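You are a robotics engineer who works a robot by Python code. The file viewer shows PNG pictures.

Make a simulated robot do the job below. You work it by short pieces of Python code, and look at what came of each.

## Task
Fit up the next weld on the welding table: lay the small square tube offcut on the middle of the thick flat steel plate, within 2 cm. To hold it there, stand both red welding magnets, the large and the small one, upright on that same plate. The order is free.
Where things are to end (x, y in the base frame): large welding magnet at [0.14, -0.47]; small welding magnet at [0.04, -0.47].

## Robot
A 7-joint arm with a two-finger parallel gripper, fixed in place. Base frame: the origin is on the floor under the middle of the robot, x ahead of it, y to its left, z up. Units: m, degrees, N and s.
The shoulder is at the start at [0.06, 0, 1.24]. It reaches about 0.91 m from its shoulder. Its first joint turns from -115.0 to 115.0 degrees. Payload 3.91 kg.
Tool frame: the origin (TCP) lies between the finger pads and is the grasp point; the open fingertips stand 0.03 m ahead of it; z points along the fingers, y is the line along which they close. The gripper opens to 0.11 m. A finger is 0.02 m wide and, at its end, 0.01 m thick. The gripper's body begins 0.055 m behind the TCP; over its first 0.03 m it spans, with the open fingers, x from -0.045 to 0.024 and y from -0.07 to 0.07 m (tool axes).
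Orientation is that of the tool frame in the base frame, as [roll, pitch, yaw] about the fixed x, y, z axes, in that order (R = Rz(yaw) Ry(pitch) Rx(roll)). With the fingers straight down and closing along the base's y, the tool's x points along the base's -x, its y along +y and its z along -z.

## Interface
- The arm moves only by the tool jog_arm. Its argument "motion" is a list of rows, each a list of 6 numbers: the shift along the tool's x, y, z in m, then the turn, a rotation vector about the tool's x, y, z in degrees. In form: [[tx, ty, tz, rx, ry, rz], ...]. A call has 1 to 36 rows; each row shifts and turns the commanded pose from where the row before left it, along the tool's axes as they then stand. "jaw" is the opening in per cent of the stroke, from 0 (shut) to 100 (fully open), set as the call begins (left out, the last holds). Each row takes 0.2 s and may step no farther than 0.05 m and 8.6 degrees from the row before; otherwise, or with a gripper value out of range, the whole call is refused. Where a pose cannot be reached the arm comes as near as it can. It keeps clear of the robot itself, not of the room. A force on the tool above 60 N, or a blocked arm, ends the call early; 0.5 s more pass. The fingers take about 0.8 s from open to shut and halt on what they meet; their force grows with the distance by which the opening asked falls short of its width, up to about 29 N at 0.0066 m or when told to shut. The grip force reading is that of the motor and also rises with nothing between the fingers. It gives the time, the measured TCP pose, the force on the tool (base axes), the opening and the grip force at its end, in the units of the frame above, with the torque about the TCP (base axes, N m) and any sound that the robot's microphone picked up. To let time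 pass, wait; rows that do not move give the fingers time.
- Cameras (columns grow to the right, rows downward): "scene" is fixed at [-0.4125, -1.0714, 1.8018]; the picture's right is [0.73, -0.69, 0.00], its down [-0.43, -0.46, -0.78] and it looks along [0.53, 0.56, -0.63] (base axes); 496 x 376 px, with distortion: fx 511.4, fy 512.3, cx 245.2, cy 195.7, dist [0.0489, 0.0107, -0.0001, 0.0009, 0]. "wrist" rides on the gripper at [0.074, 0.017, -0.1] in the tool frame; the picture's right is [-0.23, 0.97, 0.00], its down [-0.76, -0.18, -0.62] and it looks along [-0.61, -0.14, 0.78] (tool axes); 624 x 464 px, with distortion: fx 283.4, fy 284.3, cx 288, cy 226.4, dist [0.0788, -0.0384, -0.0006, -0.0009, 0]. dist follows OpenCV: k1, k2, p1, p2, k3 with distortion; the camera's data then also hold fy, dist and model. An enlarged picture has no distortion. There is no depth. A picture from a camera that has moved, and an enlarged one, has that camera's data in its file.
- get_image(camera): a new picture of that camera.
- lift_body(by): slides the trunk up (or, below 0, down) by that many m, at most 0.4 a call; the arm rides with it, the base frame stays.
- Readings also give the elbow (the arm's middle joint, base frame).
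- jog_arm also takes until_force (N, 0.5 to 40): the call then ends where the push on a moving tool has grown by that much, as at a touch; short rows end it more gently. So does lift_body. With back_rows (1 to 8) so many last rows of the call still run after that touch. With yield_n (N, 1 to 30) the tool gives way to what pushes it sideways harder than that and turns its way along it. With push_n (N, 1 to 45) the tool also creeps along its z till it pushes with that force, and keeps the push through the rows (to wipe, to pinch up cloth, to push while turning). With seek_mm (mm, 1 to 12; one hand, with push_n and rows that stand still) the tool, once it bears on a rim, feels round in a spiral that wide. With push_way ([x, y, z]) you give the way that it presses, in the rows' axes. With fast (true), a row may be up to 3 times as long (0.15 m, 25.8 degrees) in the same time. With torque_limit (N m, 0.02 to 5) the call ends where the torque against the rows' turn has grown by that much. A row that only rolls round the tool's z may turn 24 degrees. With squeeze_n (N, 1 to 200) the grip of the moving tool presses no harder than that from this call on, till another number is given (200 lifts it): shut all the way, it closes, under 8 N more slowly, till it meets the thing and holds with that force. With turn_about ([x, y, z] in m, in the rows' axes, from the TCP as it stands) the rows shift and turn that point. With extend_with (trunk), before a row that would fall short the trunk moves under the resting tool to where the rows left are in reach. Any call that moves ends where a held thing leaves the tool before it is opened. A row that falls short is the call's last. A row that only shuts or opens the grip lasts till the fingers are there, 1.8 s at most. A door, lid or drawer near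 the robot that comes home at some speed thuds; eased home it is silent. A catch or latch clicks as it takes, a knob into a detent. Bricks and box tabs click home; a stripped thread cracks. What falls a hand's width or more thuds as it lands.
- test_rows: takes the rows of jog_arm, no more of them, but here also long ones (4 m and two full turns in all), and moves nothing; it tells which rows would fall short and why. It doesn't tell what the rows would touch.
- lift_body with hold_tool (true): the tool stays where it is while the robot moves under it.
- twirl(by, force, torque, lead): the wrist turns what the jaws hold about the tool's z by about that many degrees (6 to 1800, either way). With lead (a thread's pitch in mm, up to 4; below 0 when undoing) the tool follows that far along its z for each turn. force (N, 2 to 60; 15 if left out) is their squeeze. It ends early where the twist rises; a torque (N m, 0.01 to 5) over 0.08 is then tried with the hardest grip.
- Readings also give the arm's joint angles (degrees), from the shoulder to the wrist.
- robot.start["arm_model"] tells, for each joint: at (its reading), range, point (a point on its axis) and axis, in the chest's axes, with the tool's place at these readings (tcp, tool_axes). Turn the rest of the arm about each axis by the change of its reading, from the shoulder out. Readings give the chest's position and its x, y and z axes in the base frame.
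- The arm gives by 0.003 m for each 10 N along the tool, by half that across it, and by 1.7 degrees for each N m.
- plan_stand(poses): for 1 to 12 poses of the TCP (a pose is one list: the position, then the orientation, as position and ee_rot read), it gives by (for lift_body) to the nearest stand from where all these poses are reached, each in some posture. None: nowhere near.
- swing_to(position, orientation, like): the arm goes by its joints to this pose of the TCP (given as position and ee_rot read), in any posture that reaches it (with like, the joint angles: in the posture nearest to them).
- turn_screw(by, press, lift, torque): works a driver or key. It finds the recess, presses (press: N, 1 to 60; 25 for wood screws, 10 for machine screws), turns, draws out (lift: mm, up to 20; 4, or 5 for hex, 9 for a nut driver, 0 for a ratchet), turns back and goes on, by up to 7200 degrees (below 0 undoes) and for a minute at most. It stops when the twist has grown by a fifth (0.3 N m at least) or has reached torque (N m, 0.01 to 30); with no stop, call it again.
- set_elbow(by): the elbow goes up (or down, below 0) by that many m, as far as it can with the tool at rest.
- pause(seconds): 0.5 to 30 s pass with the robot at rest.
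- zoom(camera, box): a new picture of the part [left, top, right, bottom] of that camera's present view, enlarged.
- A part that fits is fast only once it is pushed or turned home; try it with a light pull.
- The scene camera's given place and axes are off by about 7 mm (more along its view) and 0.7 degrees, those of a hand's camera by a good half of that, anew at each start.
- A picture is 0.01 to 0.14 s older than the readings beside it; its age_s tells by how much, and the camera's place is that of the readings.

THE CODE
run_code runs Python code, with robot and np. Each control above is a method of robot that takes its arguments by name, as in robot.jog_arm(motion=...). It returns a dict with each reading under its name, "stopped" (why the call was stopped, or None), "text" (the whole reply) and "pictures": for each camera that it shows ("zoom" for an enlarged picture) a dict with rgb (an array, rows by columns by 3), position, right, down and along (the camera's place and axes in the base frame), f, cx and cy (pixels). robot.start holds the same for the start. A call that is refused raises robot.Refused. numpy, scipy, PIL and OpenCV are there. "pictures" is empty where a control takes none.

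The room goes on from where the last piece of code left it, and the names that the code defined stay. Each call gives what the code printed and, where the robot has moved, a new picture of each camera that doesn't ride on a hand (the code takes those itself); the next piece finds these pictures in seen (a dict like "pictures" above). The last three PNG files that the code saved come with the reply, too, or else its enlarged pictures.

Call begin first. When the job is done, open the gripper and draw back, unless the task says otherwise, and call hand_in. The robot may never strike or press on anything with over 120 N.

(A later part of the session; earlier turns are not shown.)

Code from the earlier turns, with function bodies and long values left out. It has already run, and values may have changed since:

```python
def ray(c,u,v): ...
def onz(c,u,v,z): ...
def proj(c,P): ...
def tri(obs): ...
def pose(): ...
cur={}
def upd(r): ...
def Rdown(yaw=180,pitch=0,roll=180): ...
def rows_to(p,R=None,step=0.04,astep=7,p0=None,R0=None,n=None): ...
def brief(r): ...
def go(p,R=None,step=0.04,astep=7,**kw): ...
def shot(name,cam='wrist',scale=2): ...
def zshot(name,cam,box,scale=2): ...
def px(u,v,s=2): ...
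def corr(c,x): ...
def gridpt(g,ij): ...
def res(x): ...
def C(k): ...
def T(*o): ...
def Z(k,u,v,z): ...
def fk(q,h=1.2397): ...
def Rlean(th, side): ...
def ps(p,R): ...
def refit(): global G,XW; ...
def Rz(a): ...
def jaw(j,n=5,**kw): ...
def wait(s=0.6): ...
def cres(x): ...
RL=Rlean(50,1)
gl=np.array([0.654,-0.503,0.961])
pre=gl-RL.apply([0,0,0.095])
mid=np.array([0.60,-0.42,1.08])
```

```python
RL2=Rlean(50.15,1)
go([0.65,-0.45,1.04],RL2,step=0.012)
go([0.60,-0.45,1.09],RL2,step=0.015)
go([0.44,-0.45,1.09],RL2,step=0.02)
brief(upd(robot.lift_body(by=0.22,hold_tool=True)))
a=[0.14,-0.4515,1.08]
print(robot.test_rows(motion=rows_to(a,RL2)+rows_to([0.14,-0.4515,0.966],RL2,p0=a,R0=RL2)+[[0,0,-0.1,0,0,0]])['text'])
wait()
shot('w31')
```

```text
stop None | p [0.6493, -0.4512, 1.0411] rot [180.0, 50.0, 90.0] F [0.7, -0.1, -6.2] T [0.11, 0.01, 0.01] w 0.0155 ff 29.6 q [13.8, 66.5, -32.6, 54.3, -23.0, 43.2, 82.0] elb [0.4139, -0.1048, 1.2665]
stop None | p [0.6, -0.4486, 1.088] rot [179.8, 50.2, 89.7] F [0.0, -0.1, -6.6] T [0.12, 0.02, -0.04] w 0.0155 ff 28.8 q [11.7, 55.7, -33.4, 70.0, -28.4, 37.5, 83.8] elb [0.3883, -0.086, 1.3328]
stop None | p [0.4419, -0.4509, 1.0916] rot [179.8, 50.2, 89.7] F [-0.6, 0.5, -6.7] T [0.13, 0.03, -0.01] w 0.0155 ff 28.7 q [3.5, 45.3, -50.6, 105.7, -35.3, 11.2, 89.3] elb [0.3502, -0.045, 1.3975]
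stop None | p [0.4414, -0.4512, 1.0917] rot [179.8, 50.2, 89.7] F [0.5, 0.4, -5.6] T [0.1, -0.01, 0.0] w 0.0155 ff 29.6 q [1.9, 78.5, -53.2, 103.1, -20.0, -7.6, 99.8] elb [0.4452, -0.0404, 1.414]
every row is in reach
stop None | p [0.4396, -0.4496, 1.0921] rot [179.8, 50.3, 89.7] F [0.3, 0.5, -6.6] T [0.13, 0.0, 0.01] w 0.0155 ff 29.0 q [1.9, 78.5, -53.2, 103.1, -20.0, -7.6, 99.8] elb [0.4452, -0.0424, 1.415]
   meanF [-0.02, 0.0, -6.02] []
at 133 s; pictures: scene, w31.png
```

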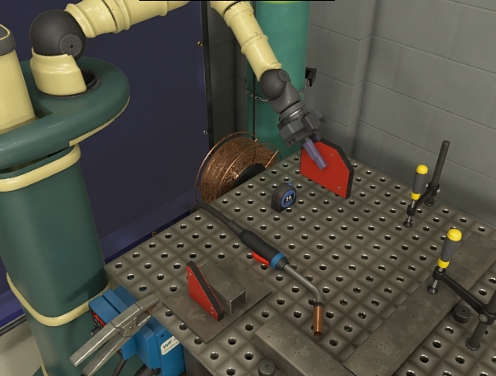

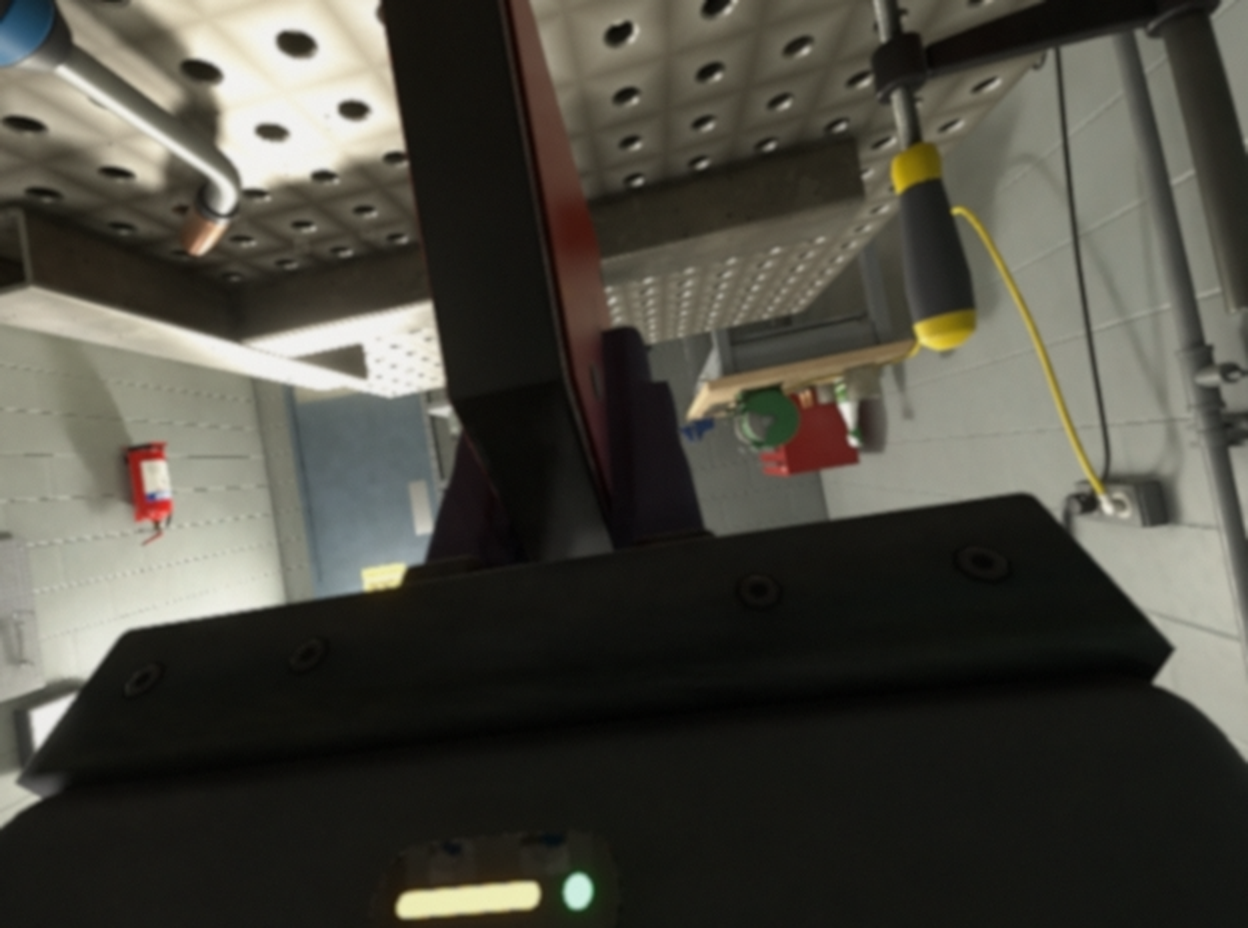

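```python
go([0.14,-0.4515,1.08],RL2,step=0.015)
wait()
go([0.14,-0.4515,1.035],RL2,step=0.01)
wait()
shot('w32')
zshot('s_7','scene',[140,200,310,345])
```

```text
stop None | p [0.1396, -0.4531, 1.0795] rot [-179.8, 50.1, 90.2] F [-0.3, -0.4, -6.6] T [0.13, -0.05, -0.01] w 0.0155 ff 28.9 q [19.7, 96.8, -63.1, 135.8, -13.6, -66.2, 92.3] elb [0.4074, -0.1605, 1.2972]
stop None | p [0.1401, -0.453, 1.0796] rot [-179.7, 50.1, 90.2] F [0.4, 0.3, -7.1] T [0.12, -0.01, 0.02] w 0.0155 ff 28.8 q [19.7, 96.7, -63.2, 135.8, -13.6, -66.1, 92.4] elb [0.4093, -0.1609, 1.2961]
   meanF [-0.02, -0.24, -6.25] []
stop None | p [0.1391, -0.4507, 1.0364] rot [-179.7, 50.1, 90.2] F [0.9, -0.8, -6.1] T [0.09, 0.01, -0.01] w 0.0155 ff 28.5 q [19.2, 101.5, -59.0, 132.5, -7.7, -64.9, 92.7] elb [0.4047, -0.1557, 1.2598]
stop None | p [0.1401, -0.4508, 1.0355] rot [-179.7, 50.1, 90.2] F [-0.3, -0.1, -5.3] T [0.11, 0.01, 0.01] w 0.0155 ff 29.0 q [19.1, 101.5, -58.9, 132.3, -7.6, -64.6, 92.7] elb [0.4058, -0.1529, 1.2608]
   meanF [-0.23, -0.06, -6.08] []
at 140 s; pictures: scene, w32.png, s_7.png
```

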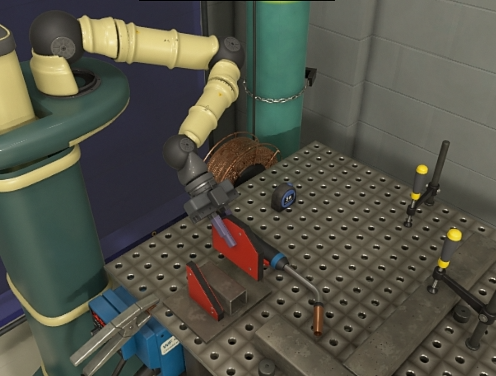

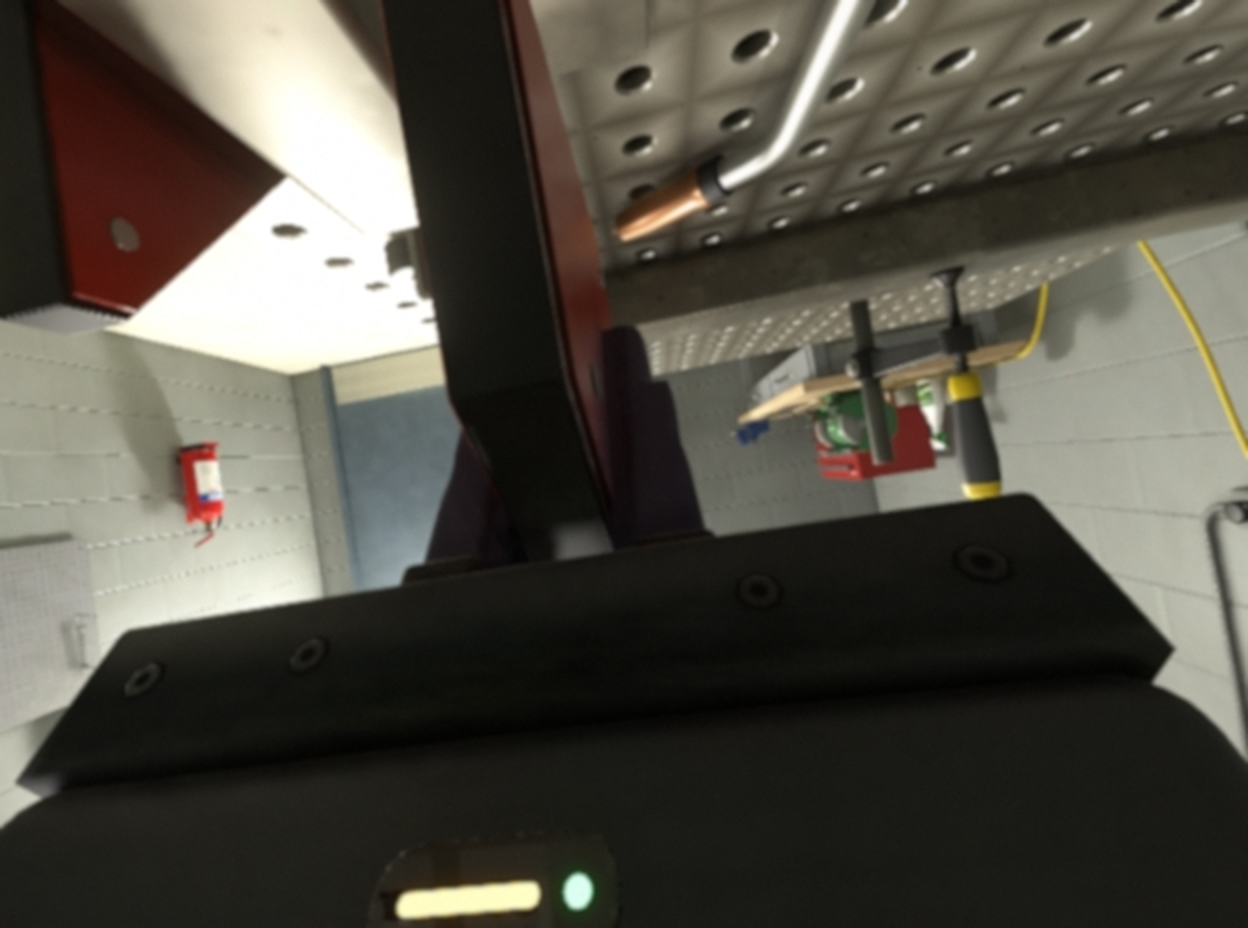

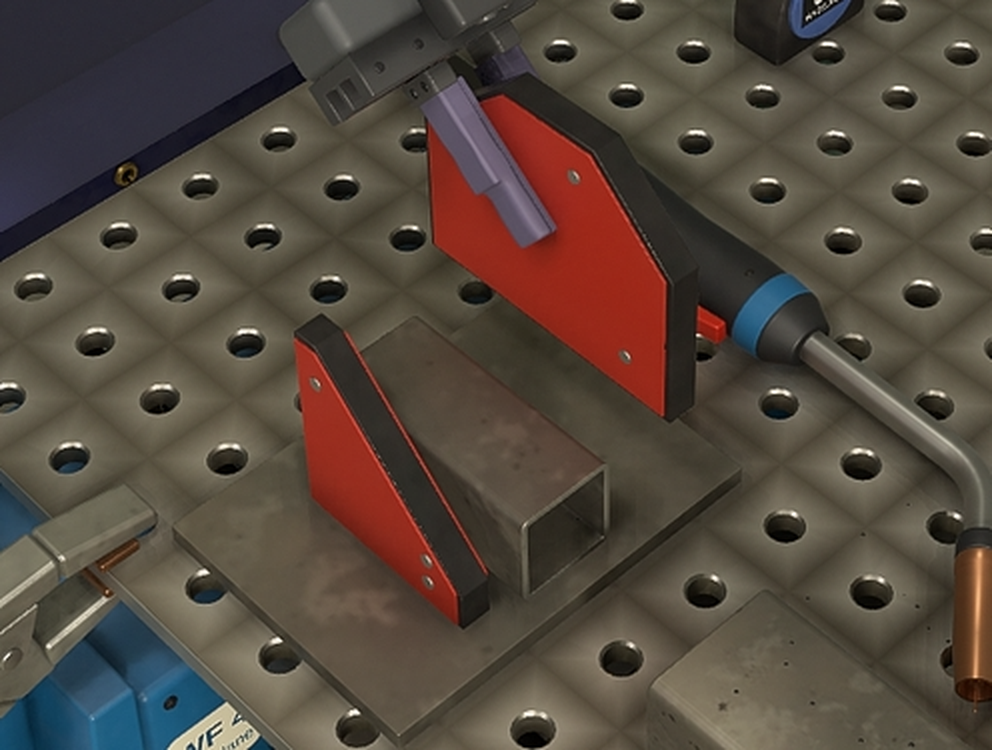

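```python
go([0.14,-0.4515,0.981],RL2,step=0.006,until_force=5)
wait()
shot('w33')
zshot('s_8','scene',[140,200,310,345])
```

```text
stop None | p [0.1391, -0.4526, 0.9797] rot [-179.7, 50.1, 90.2] F [0.2, 0.4, -6.0] T [0.1, -0.03, 0.02] w 0.0155 ff 28.6 q [18.8, 107.6, -54.2, 125.7, -0.6, -61.0, 92.8] elb [0.3928, -0.1472, 1.2221]
stop None | p [0.1394, -0.4526, 0.9801] rot [-179.7, 50.1, 90.2] F [0.1, 0.0, -5.3] T [0.15, 0.01, 0.02] w 0.0155 ff 29.2 q [18.8, 107.5, -54.2, 125.7, -0.7, -61.1, 92.8] elb [0.3928, -0.1472, 1.2221]
   meanF [-0.08, -0.03, -6.09] []
at 143 s; pictures: scene, w33.png, s_8.png
```

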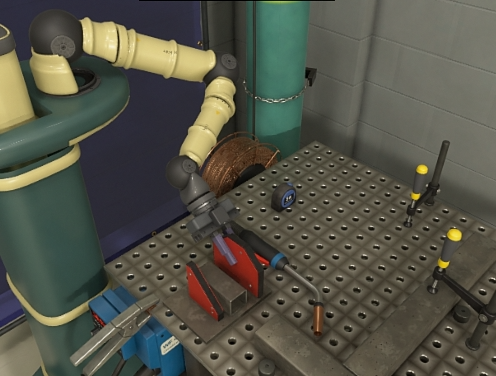

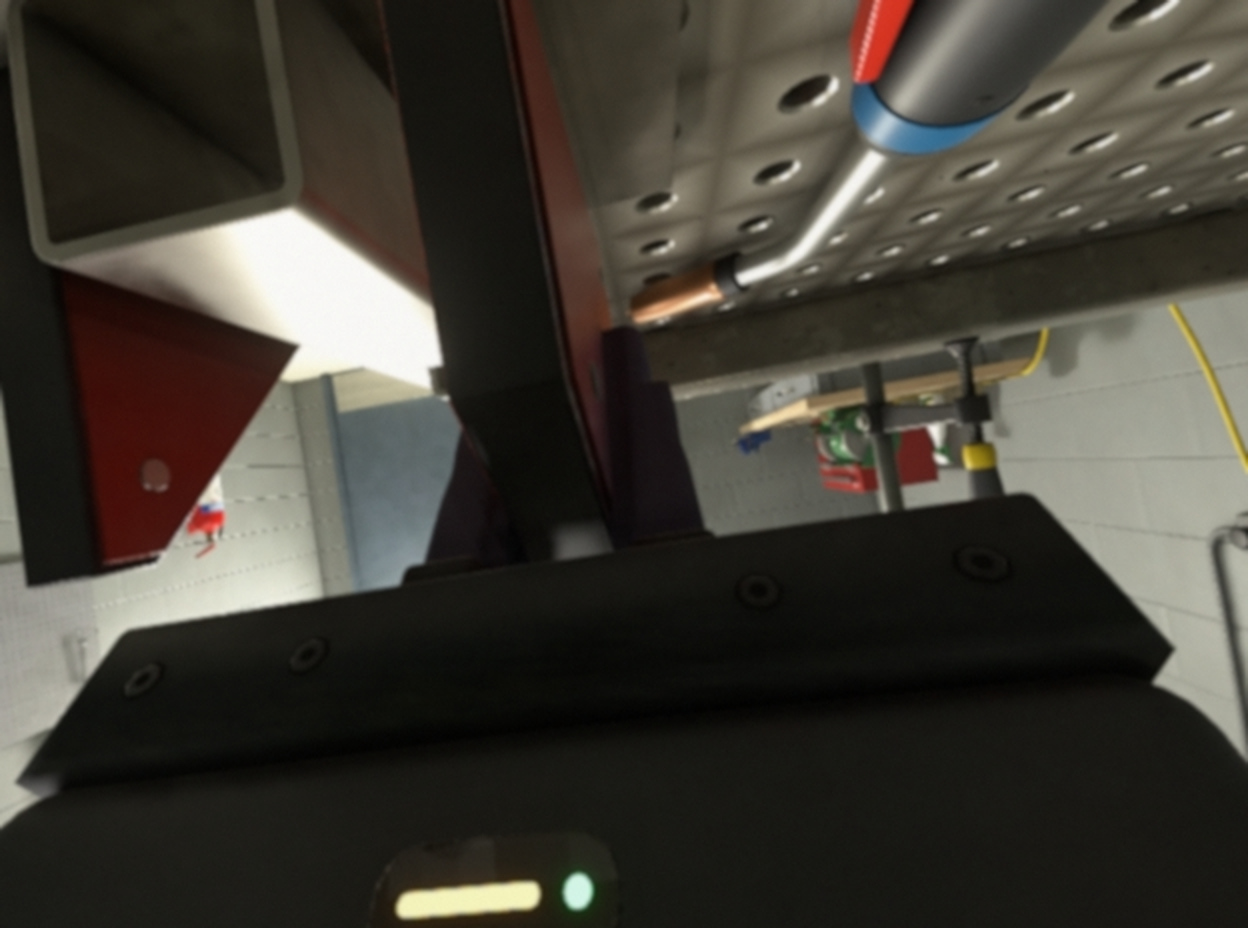

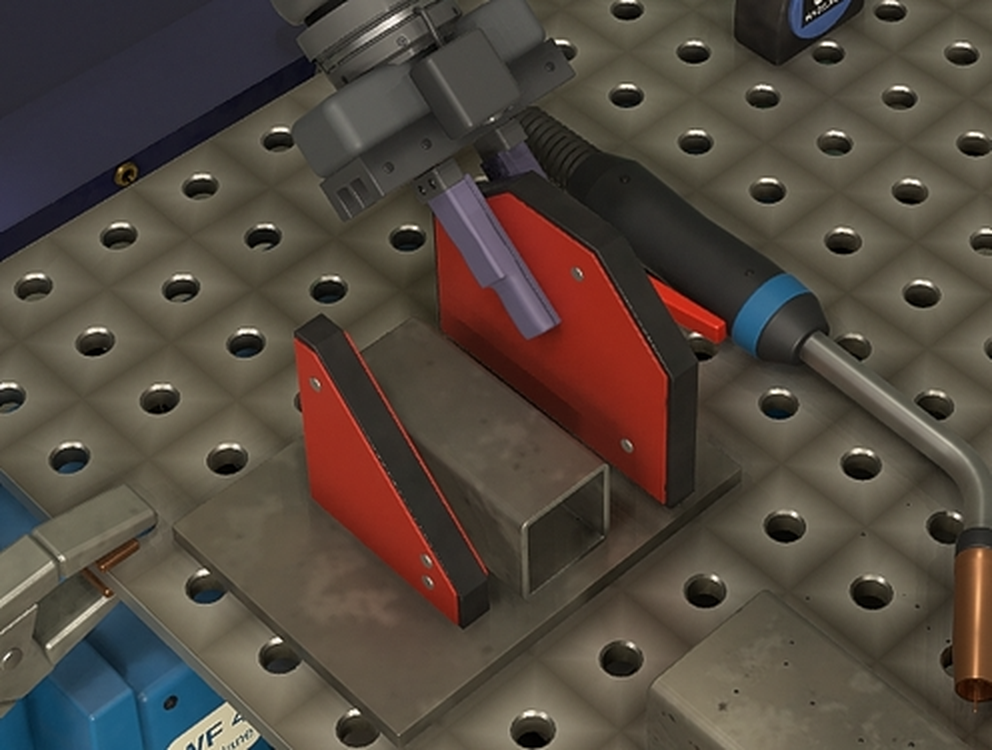

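```python
go(cur['p']+[0,0,-0.014],step=0.001,until_force=6)
r=wait()
for i in range(5):
    if r['mean force'][2]>-2.0: break
    upd(robot.jog_arm(motion=rows_to(cur['p']+[0,0,-0.0007])+[[0]*6]*2))
    r=wait(0.5)
shot('w34')
zshot('s_9','scene',[140,200,310,345])
```

```text
stop stopped in row 13: the force on the tool changed by as much as was asked; the commanded pose now lies on the row's line, as far along as the tool got | p [0.1401, -0.4529, 0.9714] rot [-179.7, 50.1, 90.2] F [0.1, 0.0, -6.8] T [0.13, 0.01, 0.01] w 0.0155 ff 28.7 q [18.8, 108.4, -53.4, 124.4, 0.5, -60.2, 92.4] elb [0.394, -0.1452, 1.2184]
stop None | p [0.14, -0.4529, 0.9713] rot [-179.7, 50.1, 90.2] F [-0.7, -0.1, -6.1] T [0.11, 0.03, 0.05] w 0.0155 ff 29.1 q [18.8, 108.4, -53.4, 124.4, 0.5, -60.2, 92.4] elb [0.394, -0.1452, 1.2184]
   meanF [0.24, 0.15, -6.29] []
stop None | p [0.1398, -0.4539, 0.9715] rot [-179.8, 50.1, 90.1] F [0.1, 1.1, -1.2] T [0.41, 0.01, 0.0] w 0.0155 ff 28.4 q [18.8, 108.5, -53.3, 124.3, 0.7, -60.2, 92.4] elb [0.3893, -0.1447, 1.214]
   meanF [-0.07, 0.62, -3.22] []
stop None | p [0.1398, -0.4539, 0.9715] rot [-179.9, 50.3, 90.1] F [0.1, 0.4, -3.7] T [-0.07, 0.0, 0.0] w 0.0155 ff 28.8 q [18.8, 108.5, -53.3, 124.3, 0.7, -60.2, 92.4] elb [0.3893, -0.1447, 1.214]
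   meanF [0.62, -0.18, -2.31] []
stop None | p [0.1394, -0.4532, 0.9715] rot [-179.9, 50.4, 90.0] F [1.4, 1.0, -0.7] T [-0.31, -0.08, 0.1] w 0.0155 ff 29.5 q [18.7, 108.7, -53.2, 124.4, 1.2, -60.3, 92.4] elb [0.3906, -0.142, 1.2135]
   meanF [0.62, 0.2, 0.79] []
at 150 s; pictures: scene, w34.png, s_9.png
```

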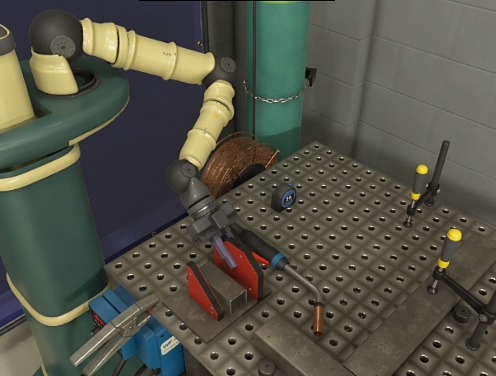

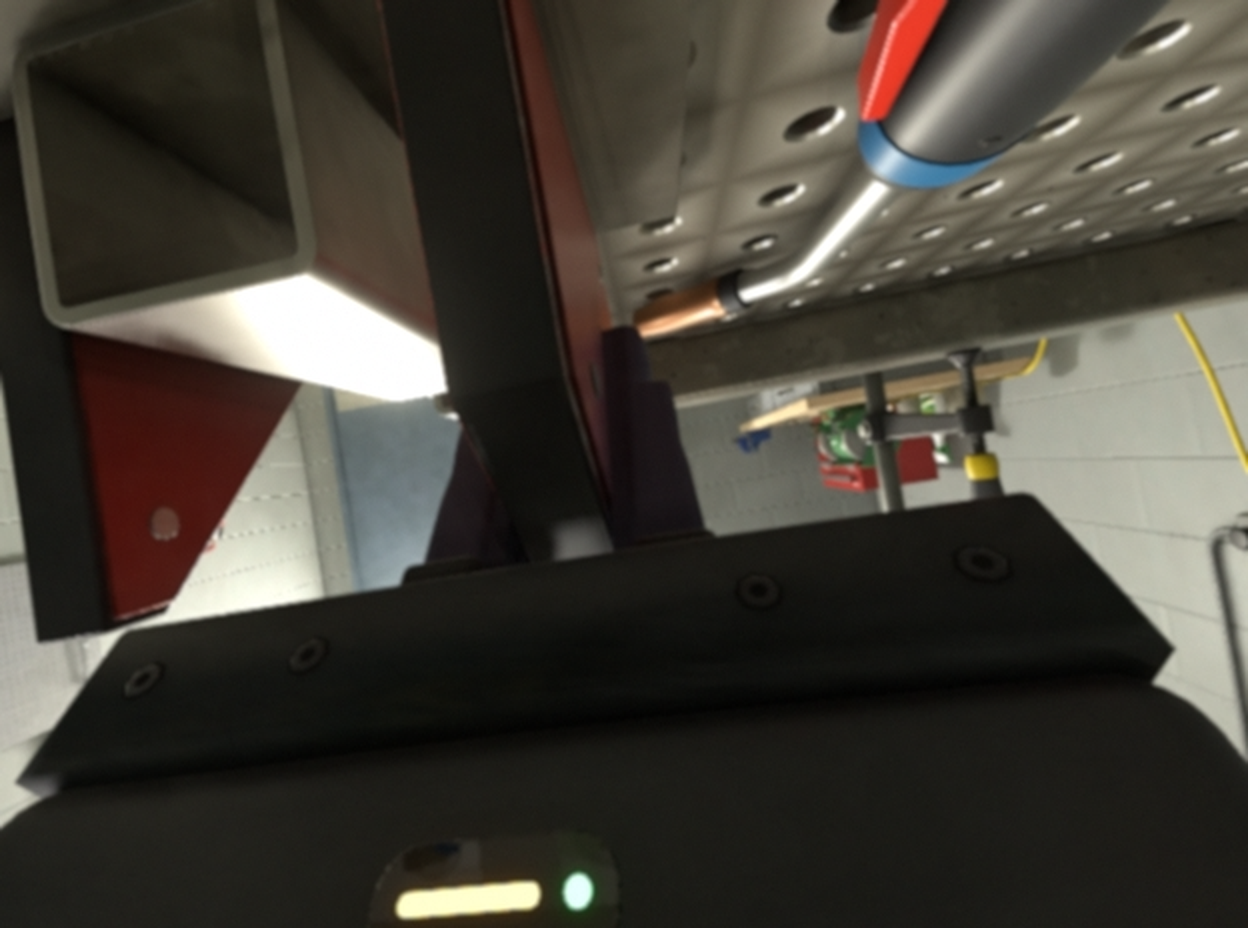

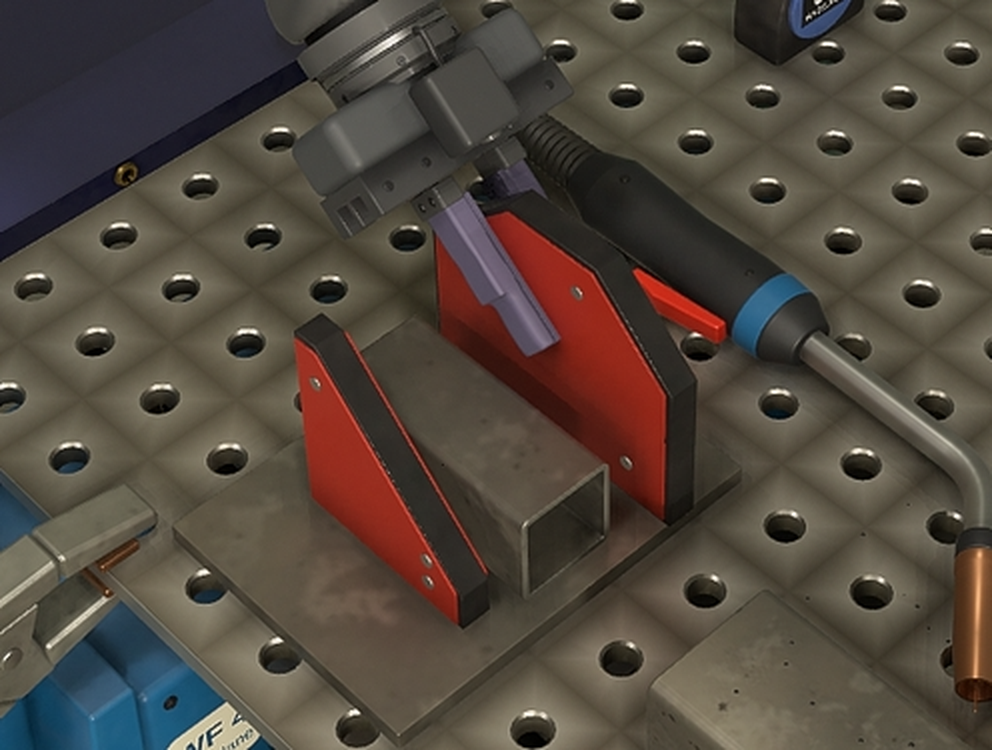

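```python
jaw(26,n=6)
wait()
shot('w35')
brief(upd(robot.jog_arm(motion=[[0,0,-0.003,0,0,0]]*5)))
jaw(40,n=3)
print(robot.test_rows(motion=[[0,0,-0.008,0,0,0]]*10)['text'])
brief(upd(robot.jog_arm(motion=[[0,0,-0.008,0,0,0]]*10)))
wait()
shot('w36')
zshot('s_10','scene',[140,200,310,345])
```

```text
stop None | p [0.1399, -0.4522, 0.9691] rot [179.5, 50.0, 89.5] F [0.8, 0.0, -0.3] T [0.0, 0.01, -0.01] w 0.0284 ff 0.0 q [19.0, 108.6, -53.1, 124.2, 0.9, -60.5, 92.4] elb [0.3928, -0.1456, 1.2121]
stop None | p [0.14, -0.4521, 0.9691] rot [179.5, 50.0, 89.5] F [-0.1, 0.4, 0.4] T [0.03, 0.01, -0.03] w 0.0284 ff 0.0 q [19.0, 108.5, -53.1, 124.2, 0.9, -60.5, 92.4] elb [0.3928, -0.1456, 1.2121]
   meanF [0.12, -0.16, -0.25] []
stop None | p [0.1394, -0.4406, 0.9781] rot [179.5, 50.0, 89.4] F [0.0, 0.5, -0.4] T [0.01, -0.01, -0.01] w 0.0284 ff 0.1 q [18.1, 107.7, -52.6, 127.0, 1.0, -62.1, 92.2] elb [0.394, -0.1428, 1.2192]
stop None | p [0.1395, -0.4406, 0.9778] rot [179.5, 50.0, 89.5] F [0.4, -0.3, 0.6] T [-0.01, 0.03, 0.01] w 0.0434 ff 0.1 q [18.0, 107.7, -52.6, 126.9, 1.0, -62.0, 92.2] elb [0.394, -0.1428, 1.2192]
every row is in reach
stop None | p [0.1396, -0.3809, 1.0308] rot [179.5, 50.0, 89.5] F [0.4, 0.4, -0.2] T [0.0, 0.0, 0.07] w 0.0434 ff 0.1 q [11.9, 103.6, -51.2, 142.1, 0.9, -70.0, 92.8] elb [0.42, -0.105, 1.2451]
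stop None | p [0.1397, -0.3809, 1.0305] rot [179.5, 50.0, 89.5] F [0.3, 0.5, 0.1] T [0.0, 0.03, 0.0] w 0.0434 ff 0.0 q [11.9, 103.6, -51.1, 142.0, 0.9, -69.9, 92.8] elb [0.42, -0.105, 1.2451]
   meanF [-0.01, 0.12, -0.1] []
at 159 s; pictures: scene, w35.png, w36.png, s_10.png
```

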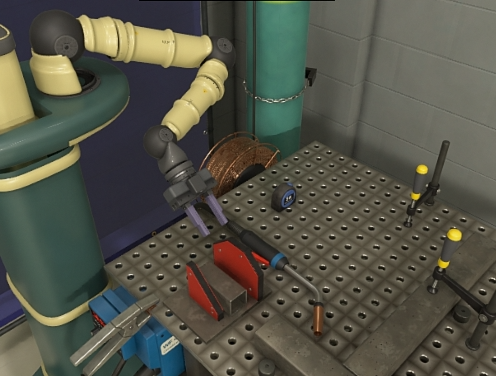

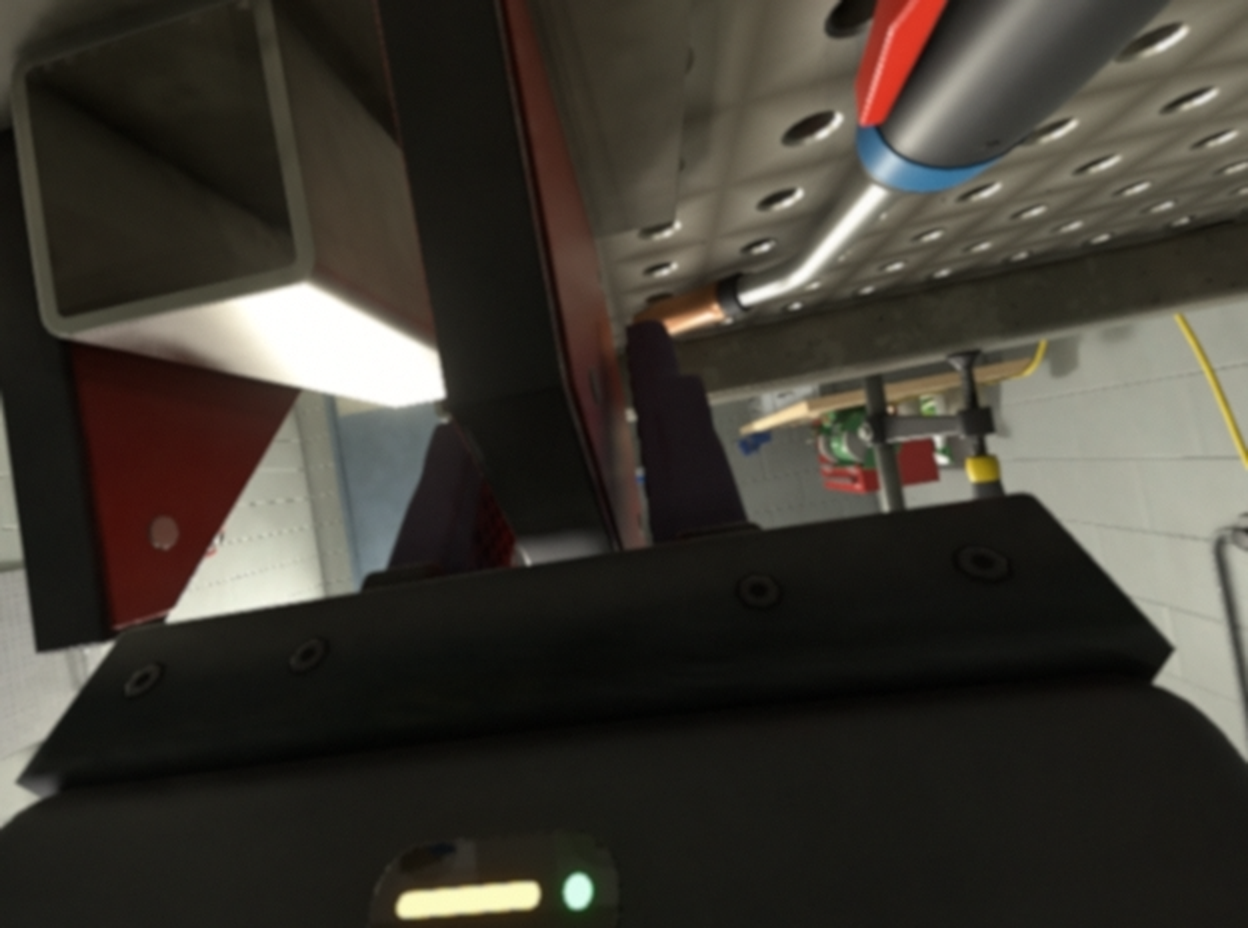

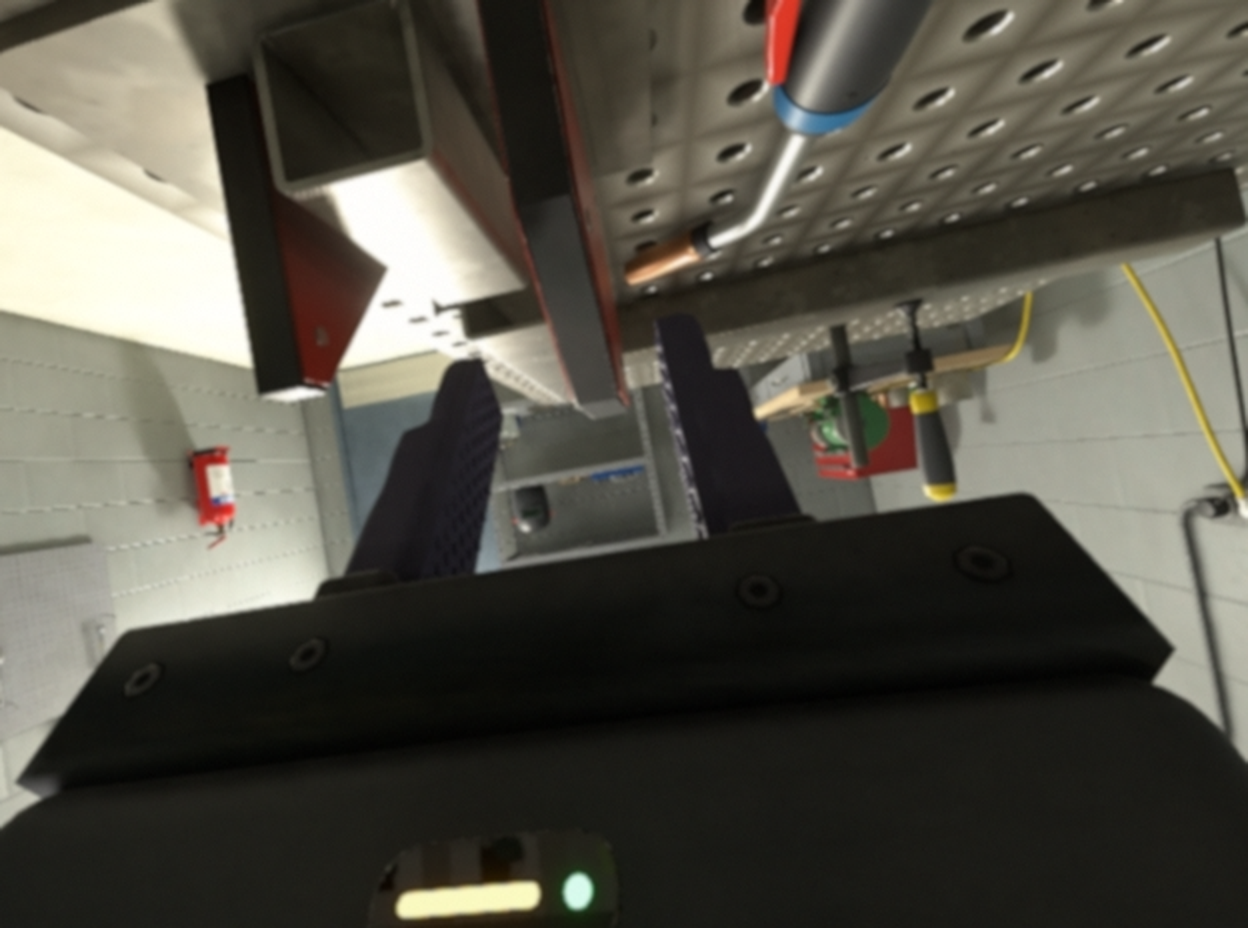

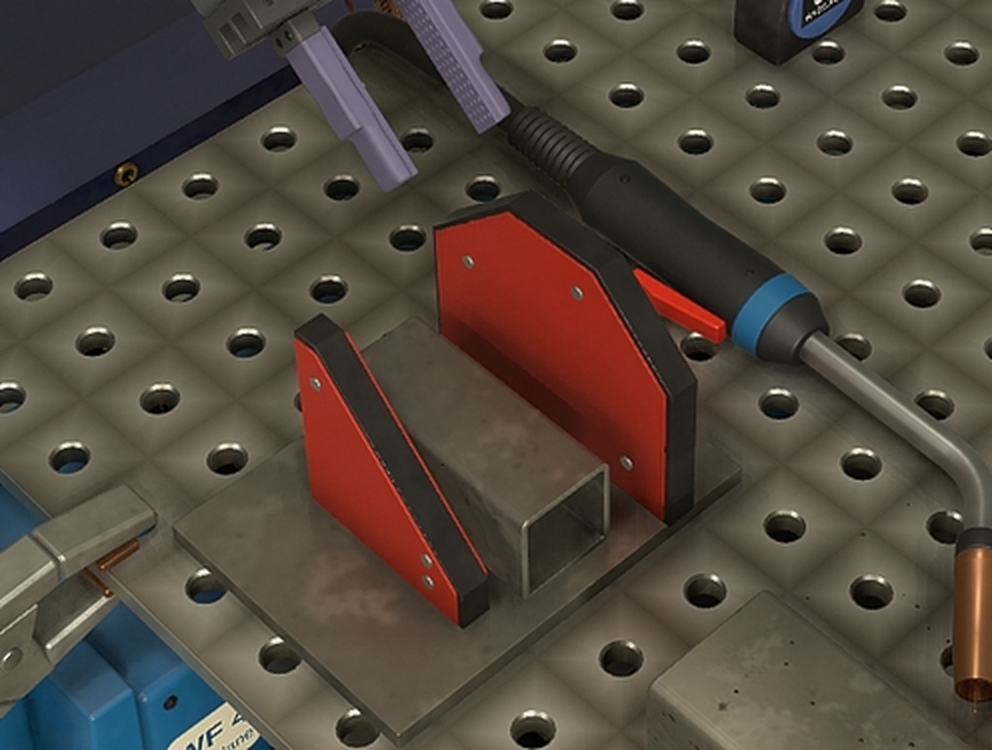

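```python
a=[0.14,-0.385,1.075];b=[0.11,-0.42,1.15]
print(robot.test_rows(motion=rows_to(a,Rlean(36,1))+rows_to(b,Rlean(0,1),p0=a,R0=Rlean(36,1)))['text'])
go(a,Rlean(36,1),step=0.01,astep=3)
go(b,Rlean(0,1),step=0.015,astep=4)
jaw(100)
wait(3)
shot('w37')
zshot('wz2','wrist',[150,20,430,240])
```

```text
every row is in reach
stop None | p [0.1393, -0.3819, 1.0734] rot [-179.8, 36.2, 90.5] F [0.8, -0.6, -0.6] T [-0.01, 0.02, 0.0] w 0.0434 ff 0.0 q [18.3, 90.7, -62.9, 143.8, -29.7, -69.4, 92.4] elb [0.4184, -0.153, 1.3334]
stop None | p [0.1105, -0.4211, 1.1514] rot [-180.0, 0.1, 90.0] F [-1.0, -0.1, 0.6] T [0.01, 0.0, 0.01] w 0.0434 ff 0.1 q [35.3, 72.5, -74.1, 119.2, -98.3, -68.0, 119.6] elb [0.3458, -0.2433, 1.4696]
stop None | p [0.1104, -0.4219, 1.1506] rot [-180.0, 0.1, 90.0] F [1.0, -0.3, 0.0] T [-0.01, 0.0, 0.02] w 0.1094 ff 0.0 q [35.3, 72.6, -74.1, 119.2, -98.3, -67.9, 119.5] elb [0.3458, -0.2433, 1.4696]
stop None | p [0.1104, -0.4219, 1.1506] rot [-180.0, 0.1, 90.0] F [0.8, -0.1, 0.3] T [-0.02, 0.01, 0.01] w 0.1094 ff 0.0 q [35.3, 72.6, -74.1, 119.2, -98.3, -67.9, 119.5] elb [0.3458, -0.2433, 1.4696]
   meanF [0.02, 0.03, -0.11] []
at 168 s; pictures: scene, w37.png, wz2.png
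```

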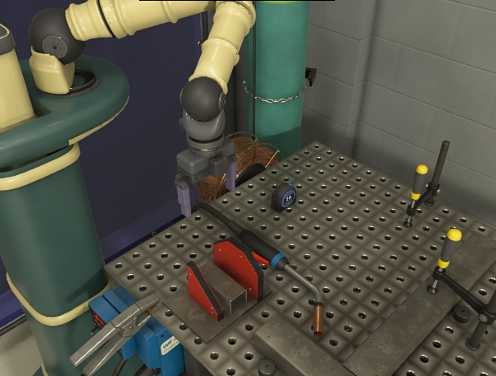

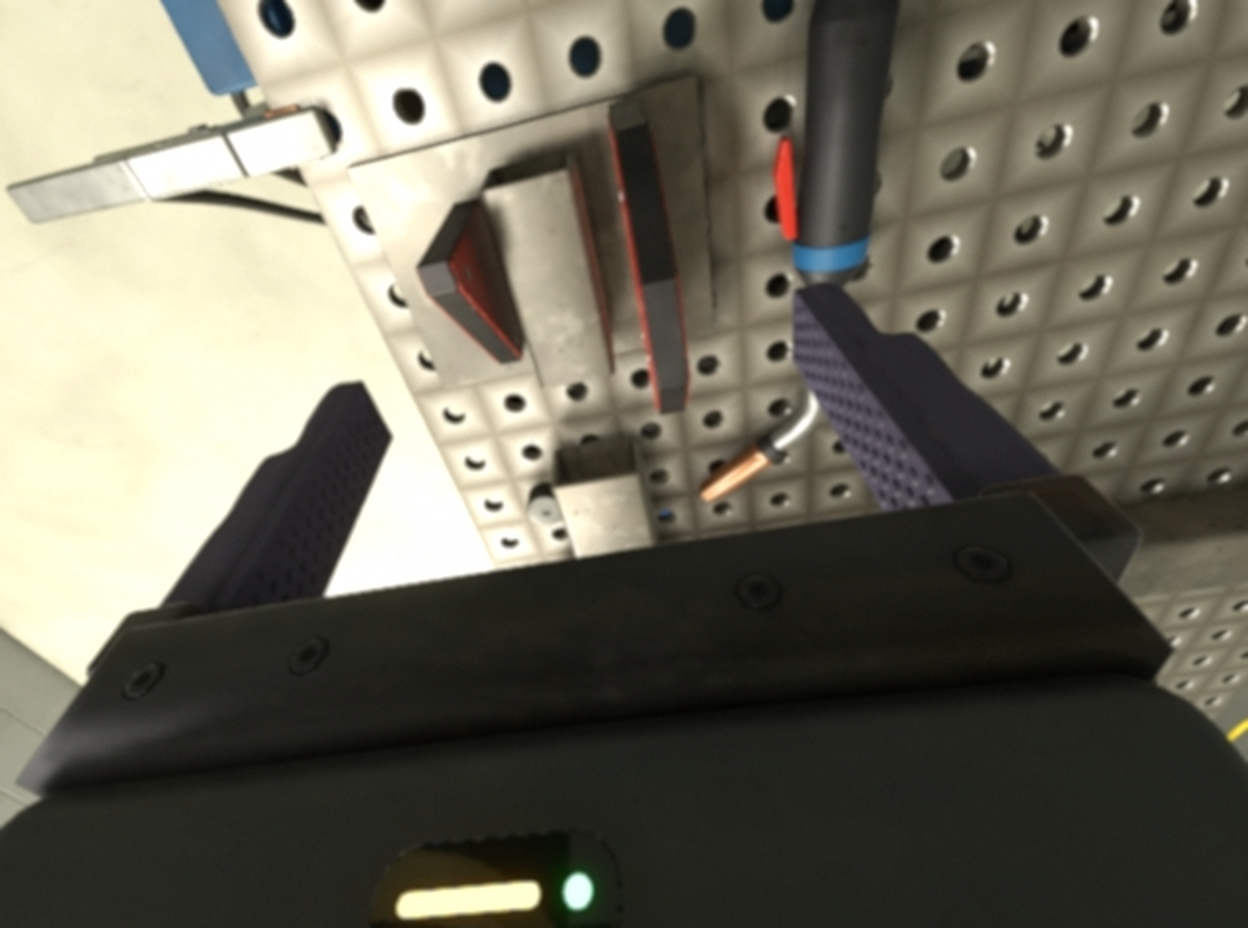

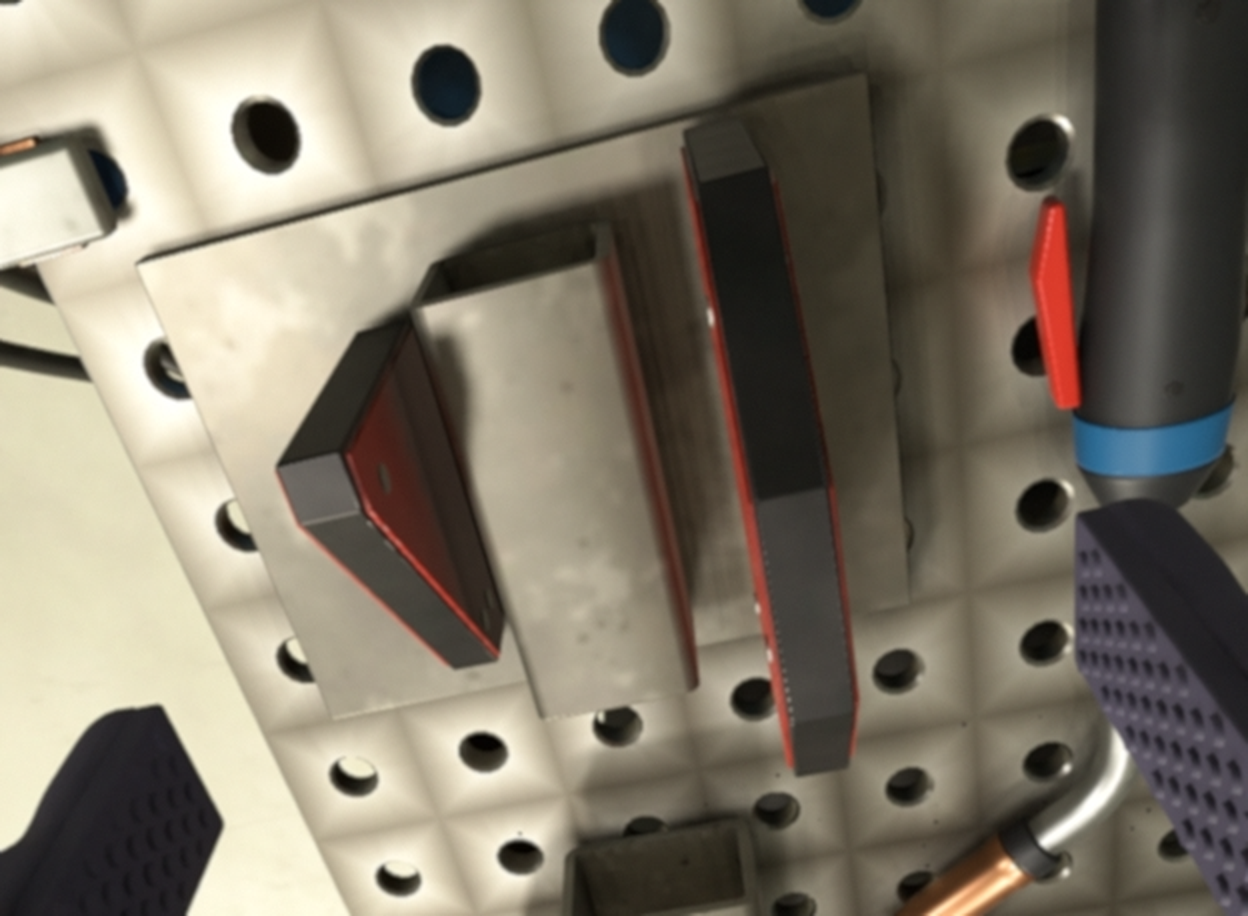

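```python
def M(pts): return np.mean([Z('wz2',u,v,z) for u,v,z in pts],0)
print('plate',M([(138,265,.893),(865,73,.893),(910,603,.893),(334,718,.893)]))
print('tube',M([(413,309,.943),(604,259,.943),(694,689,.943),(541,718,.943)]))
print('small',M([(357,333,.893),(410,319,.893),(455,668,.917),(496,660,.917)]))
print('large',M([(699,182,.969),(768,166,.969),(796,774,.969),(848,769,.969)]), 'top', M([(758,501,1.017),(829,485,1.017),(791,723,1.017),(853,712,1.017)]))
go([0.20,-0.36,1.24],Rlean(0,1),step=0.02)
wait(2)
zshot('s_end','scene',[140,200,310,345])
```

```text
plate [ 0.0825 -0.4714  0.893 ]
tube [ 0.0872 -0.4733  0.943 ]
small [ 0.0433 -0.4756  0.905 ]
large [ 0.1427 -0.4752  0.969 ] top [ 0.1426 -0.4762  1.017 ]
stop None | p [0.1993, -0.3618, 1.2396] rot [-179.9, 0.1, 90.0] F [-0.7, 0.9, -0.5] T [-0.01, 0.01, 0.0] w 0.1094 ff 0.0 q [14.8, 64.1, -85.7, 125.0, -109.5, -72.1, 134.3] elb [0.3902, -0.1273, 1.5303]
stop None | p [0.1994, -0.3625, 1.2391] rot [-180.0, 0.1, 90.0] F [-0.6, -0.6, 0.3] T [0.02, -0.01, 0.0] w 0.1094 ff 0.1 q [14.9, 64.2, -85.6, 124.9, -109.4, -72.1, 134.3] elb [0.3902, -0.1273, 1.5303]
   meanF [-0.19, 0.01, -0.21] []
at 172 s; pictures: scene, s_end.png
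```

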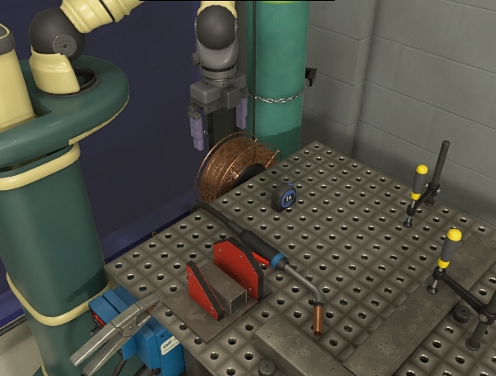

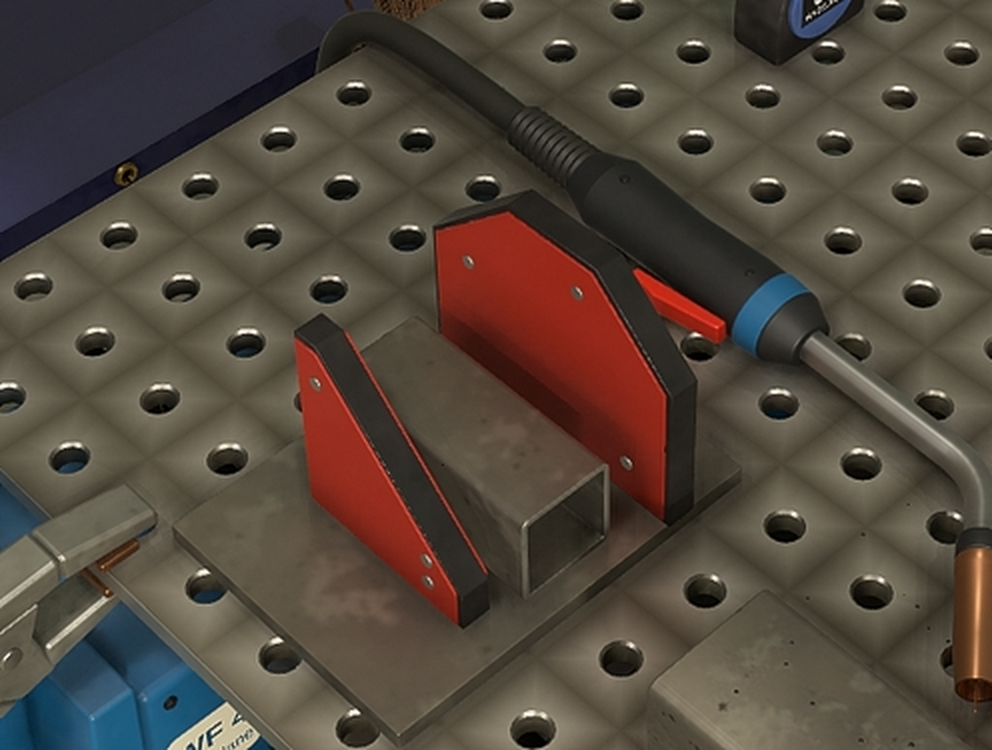

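Request:
hand_in()

```text
Handed in.
```

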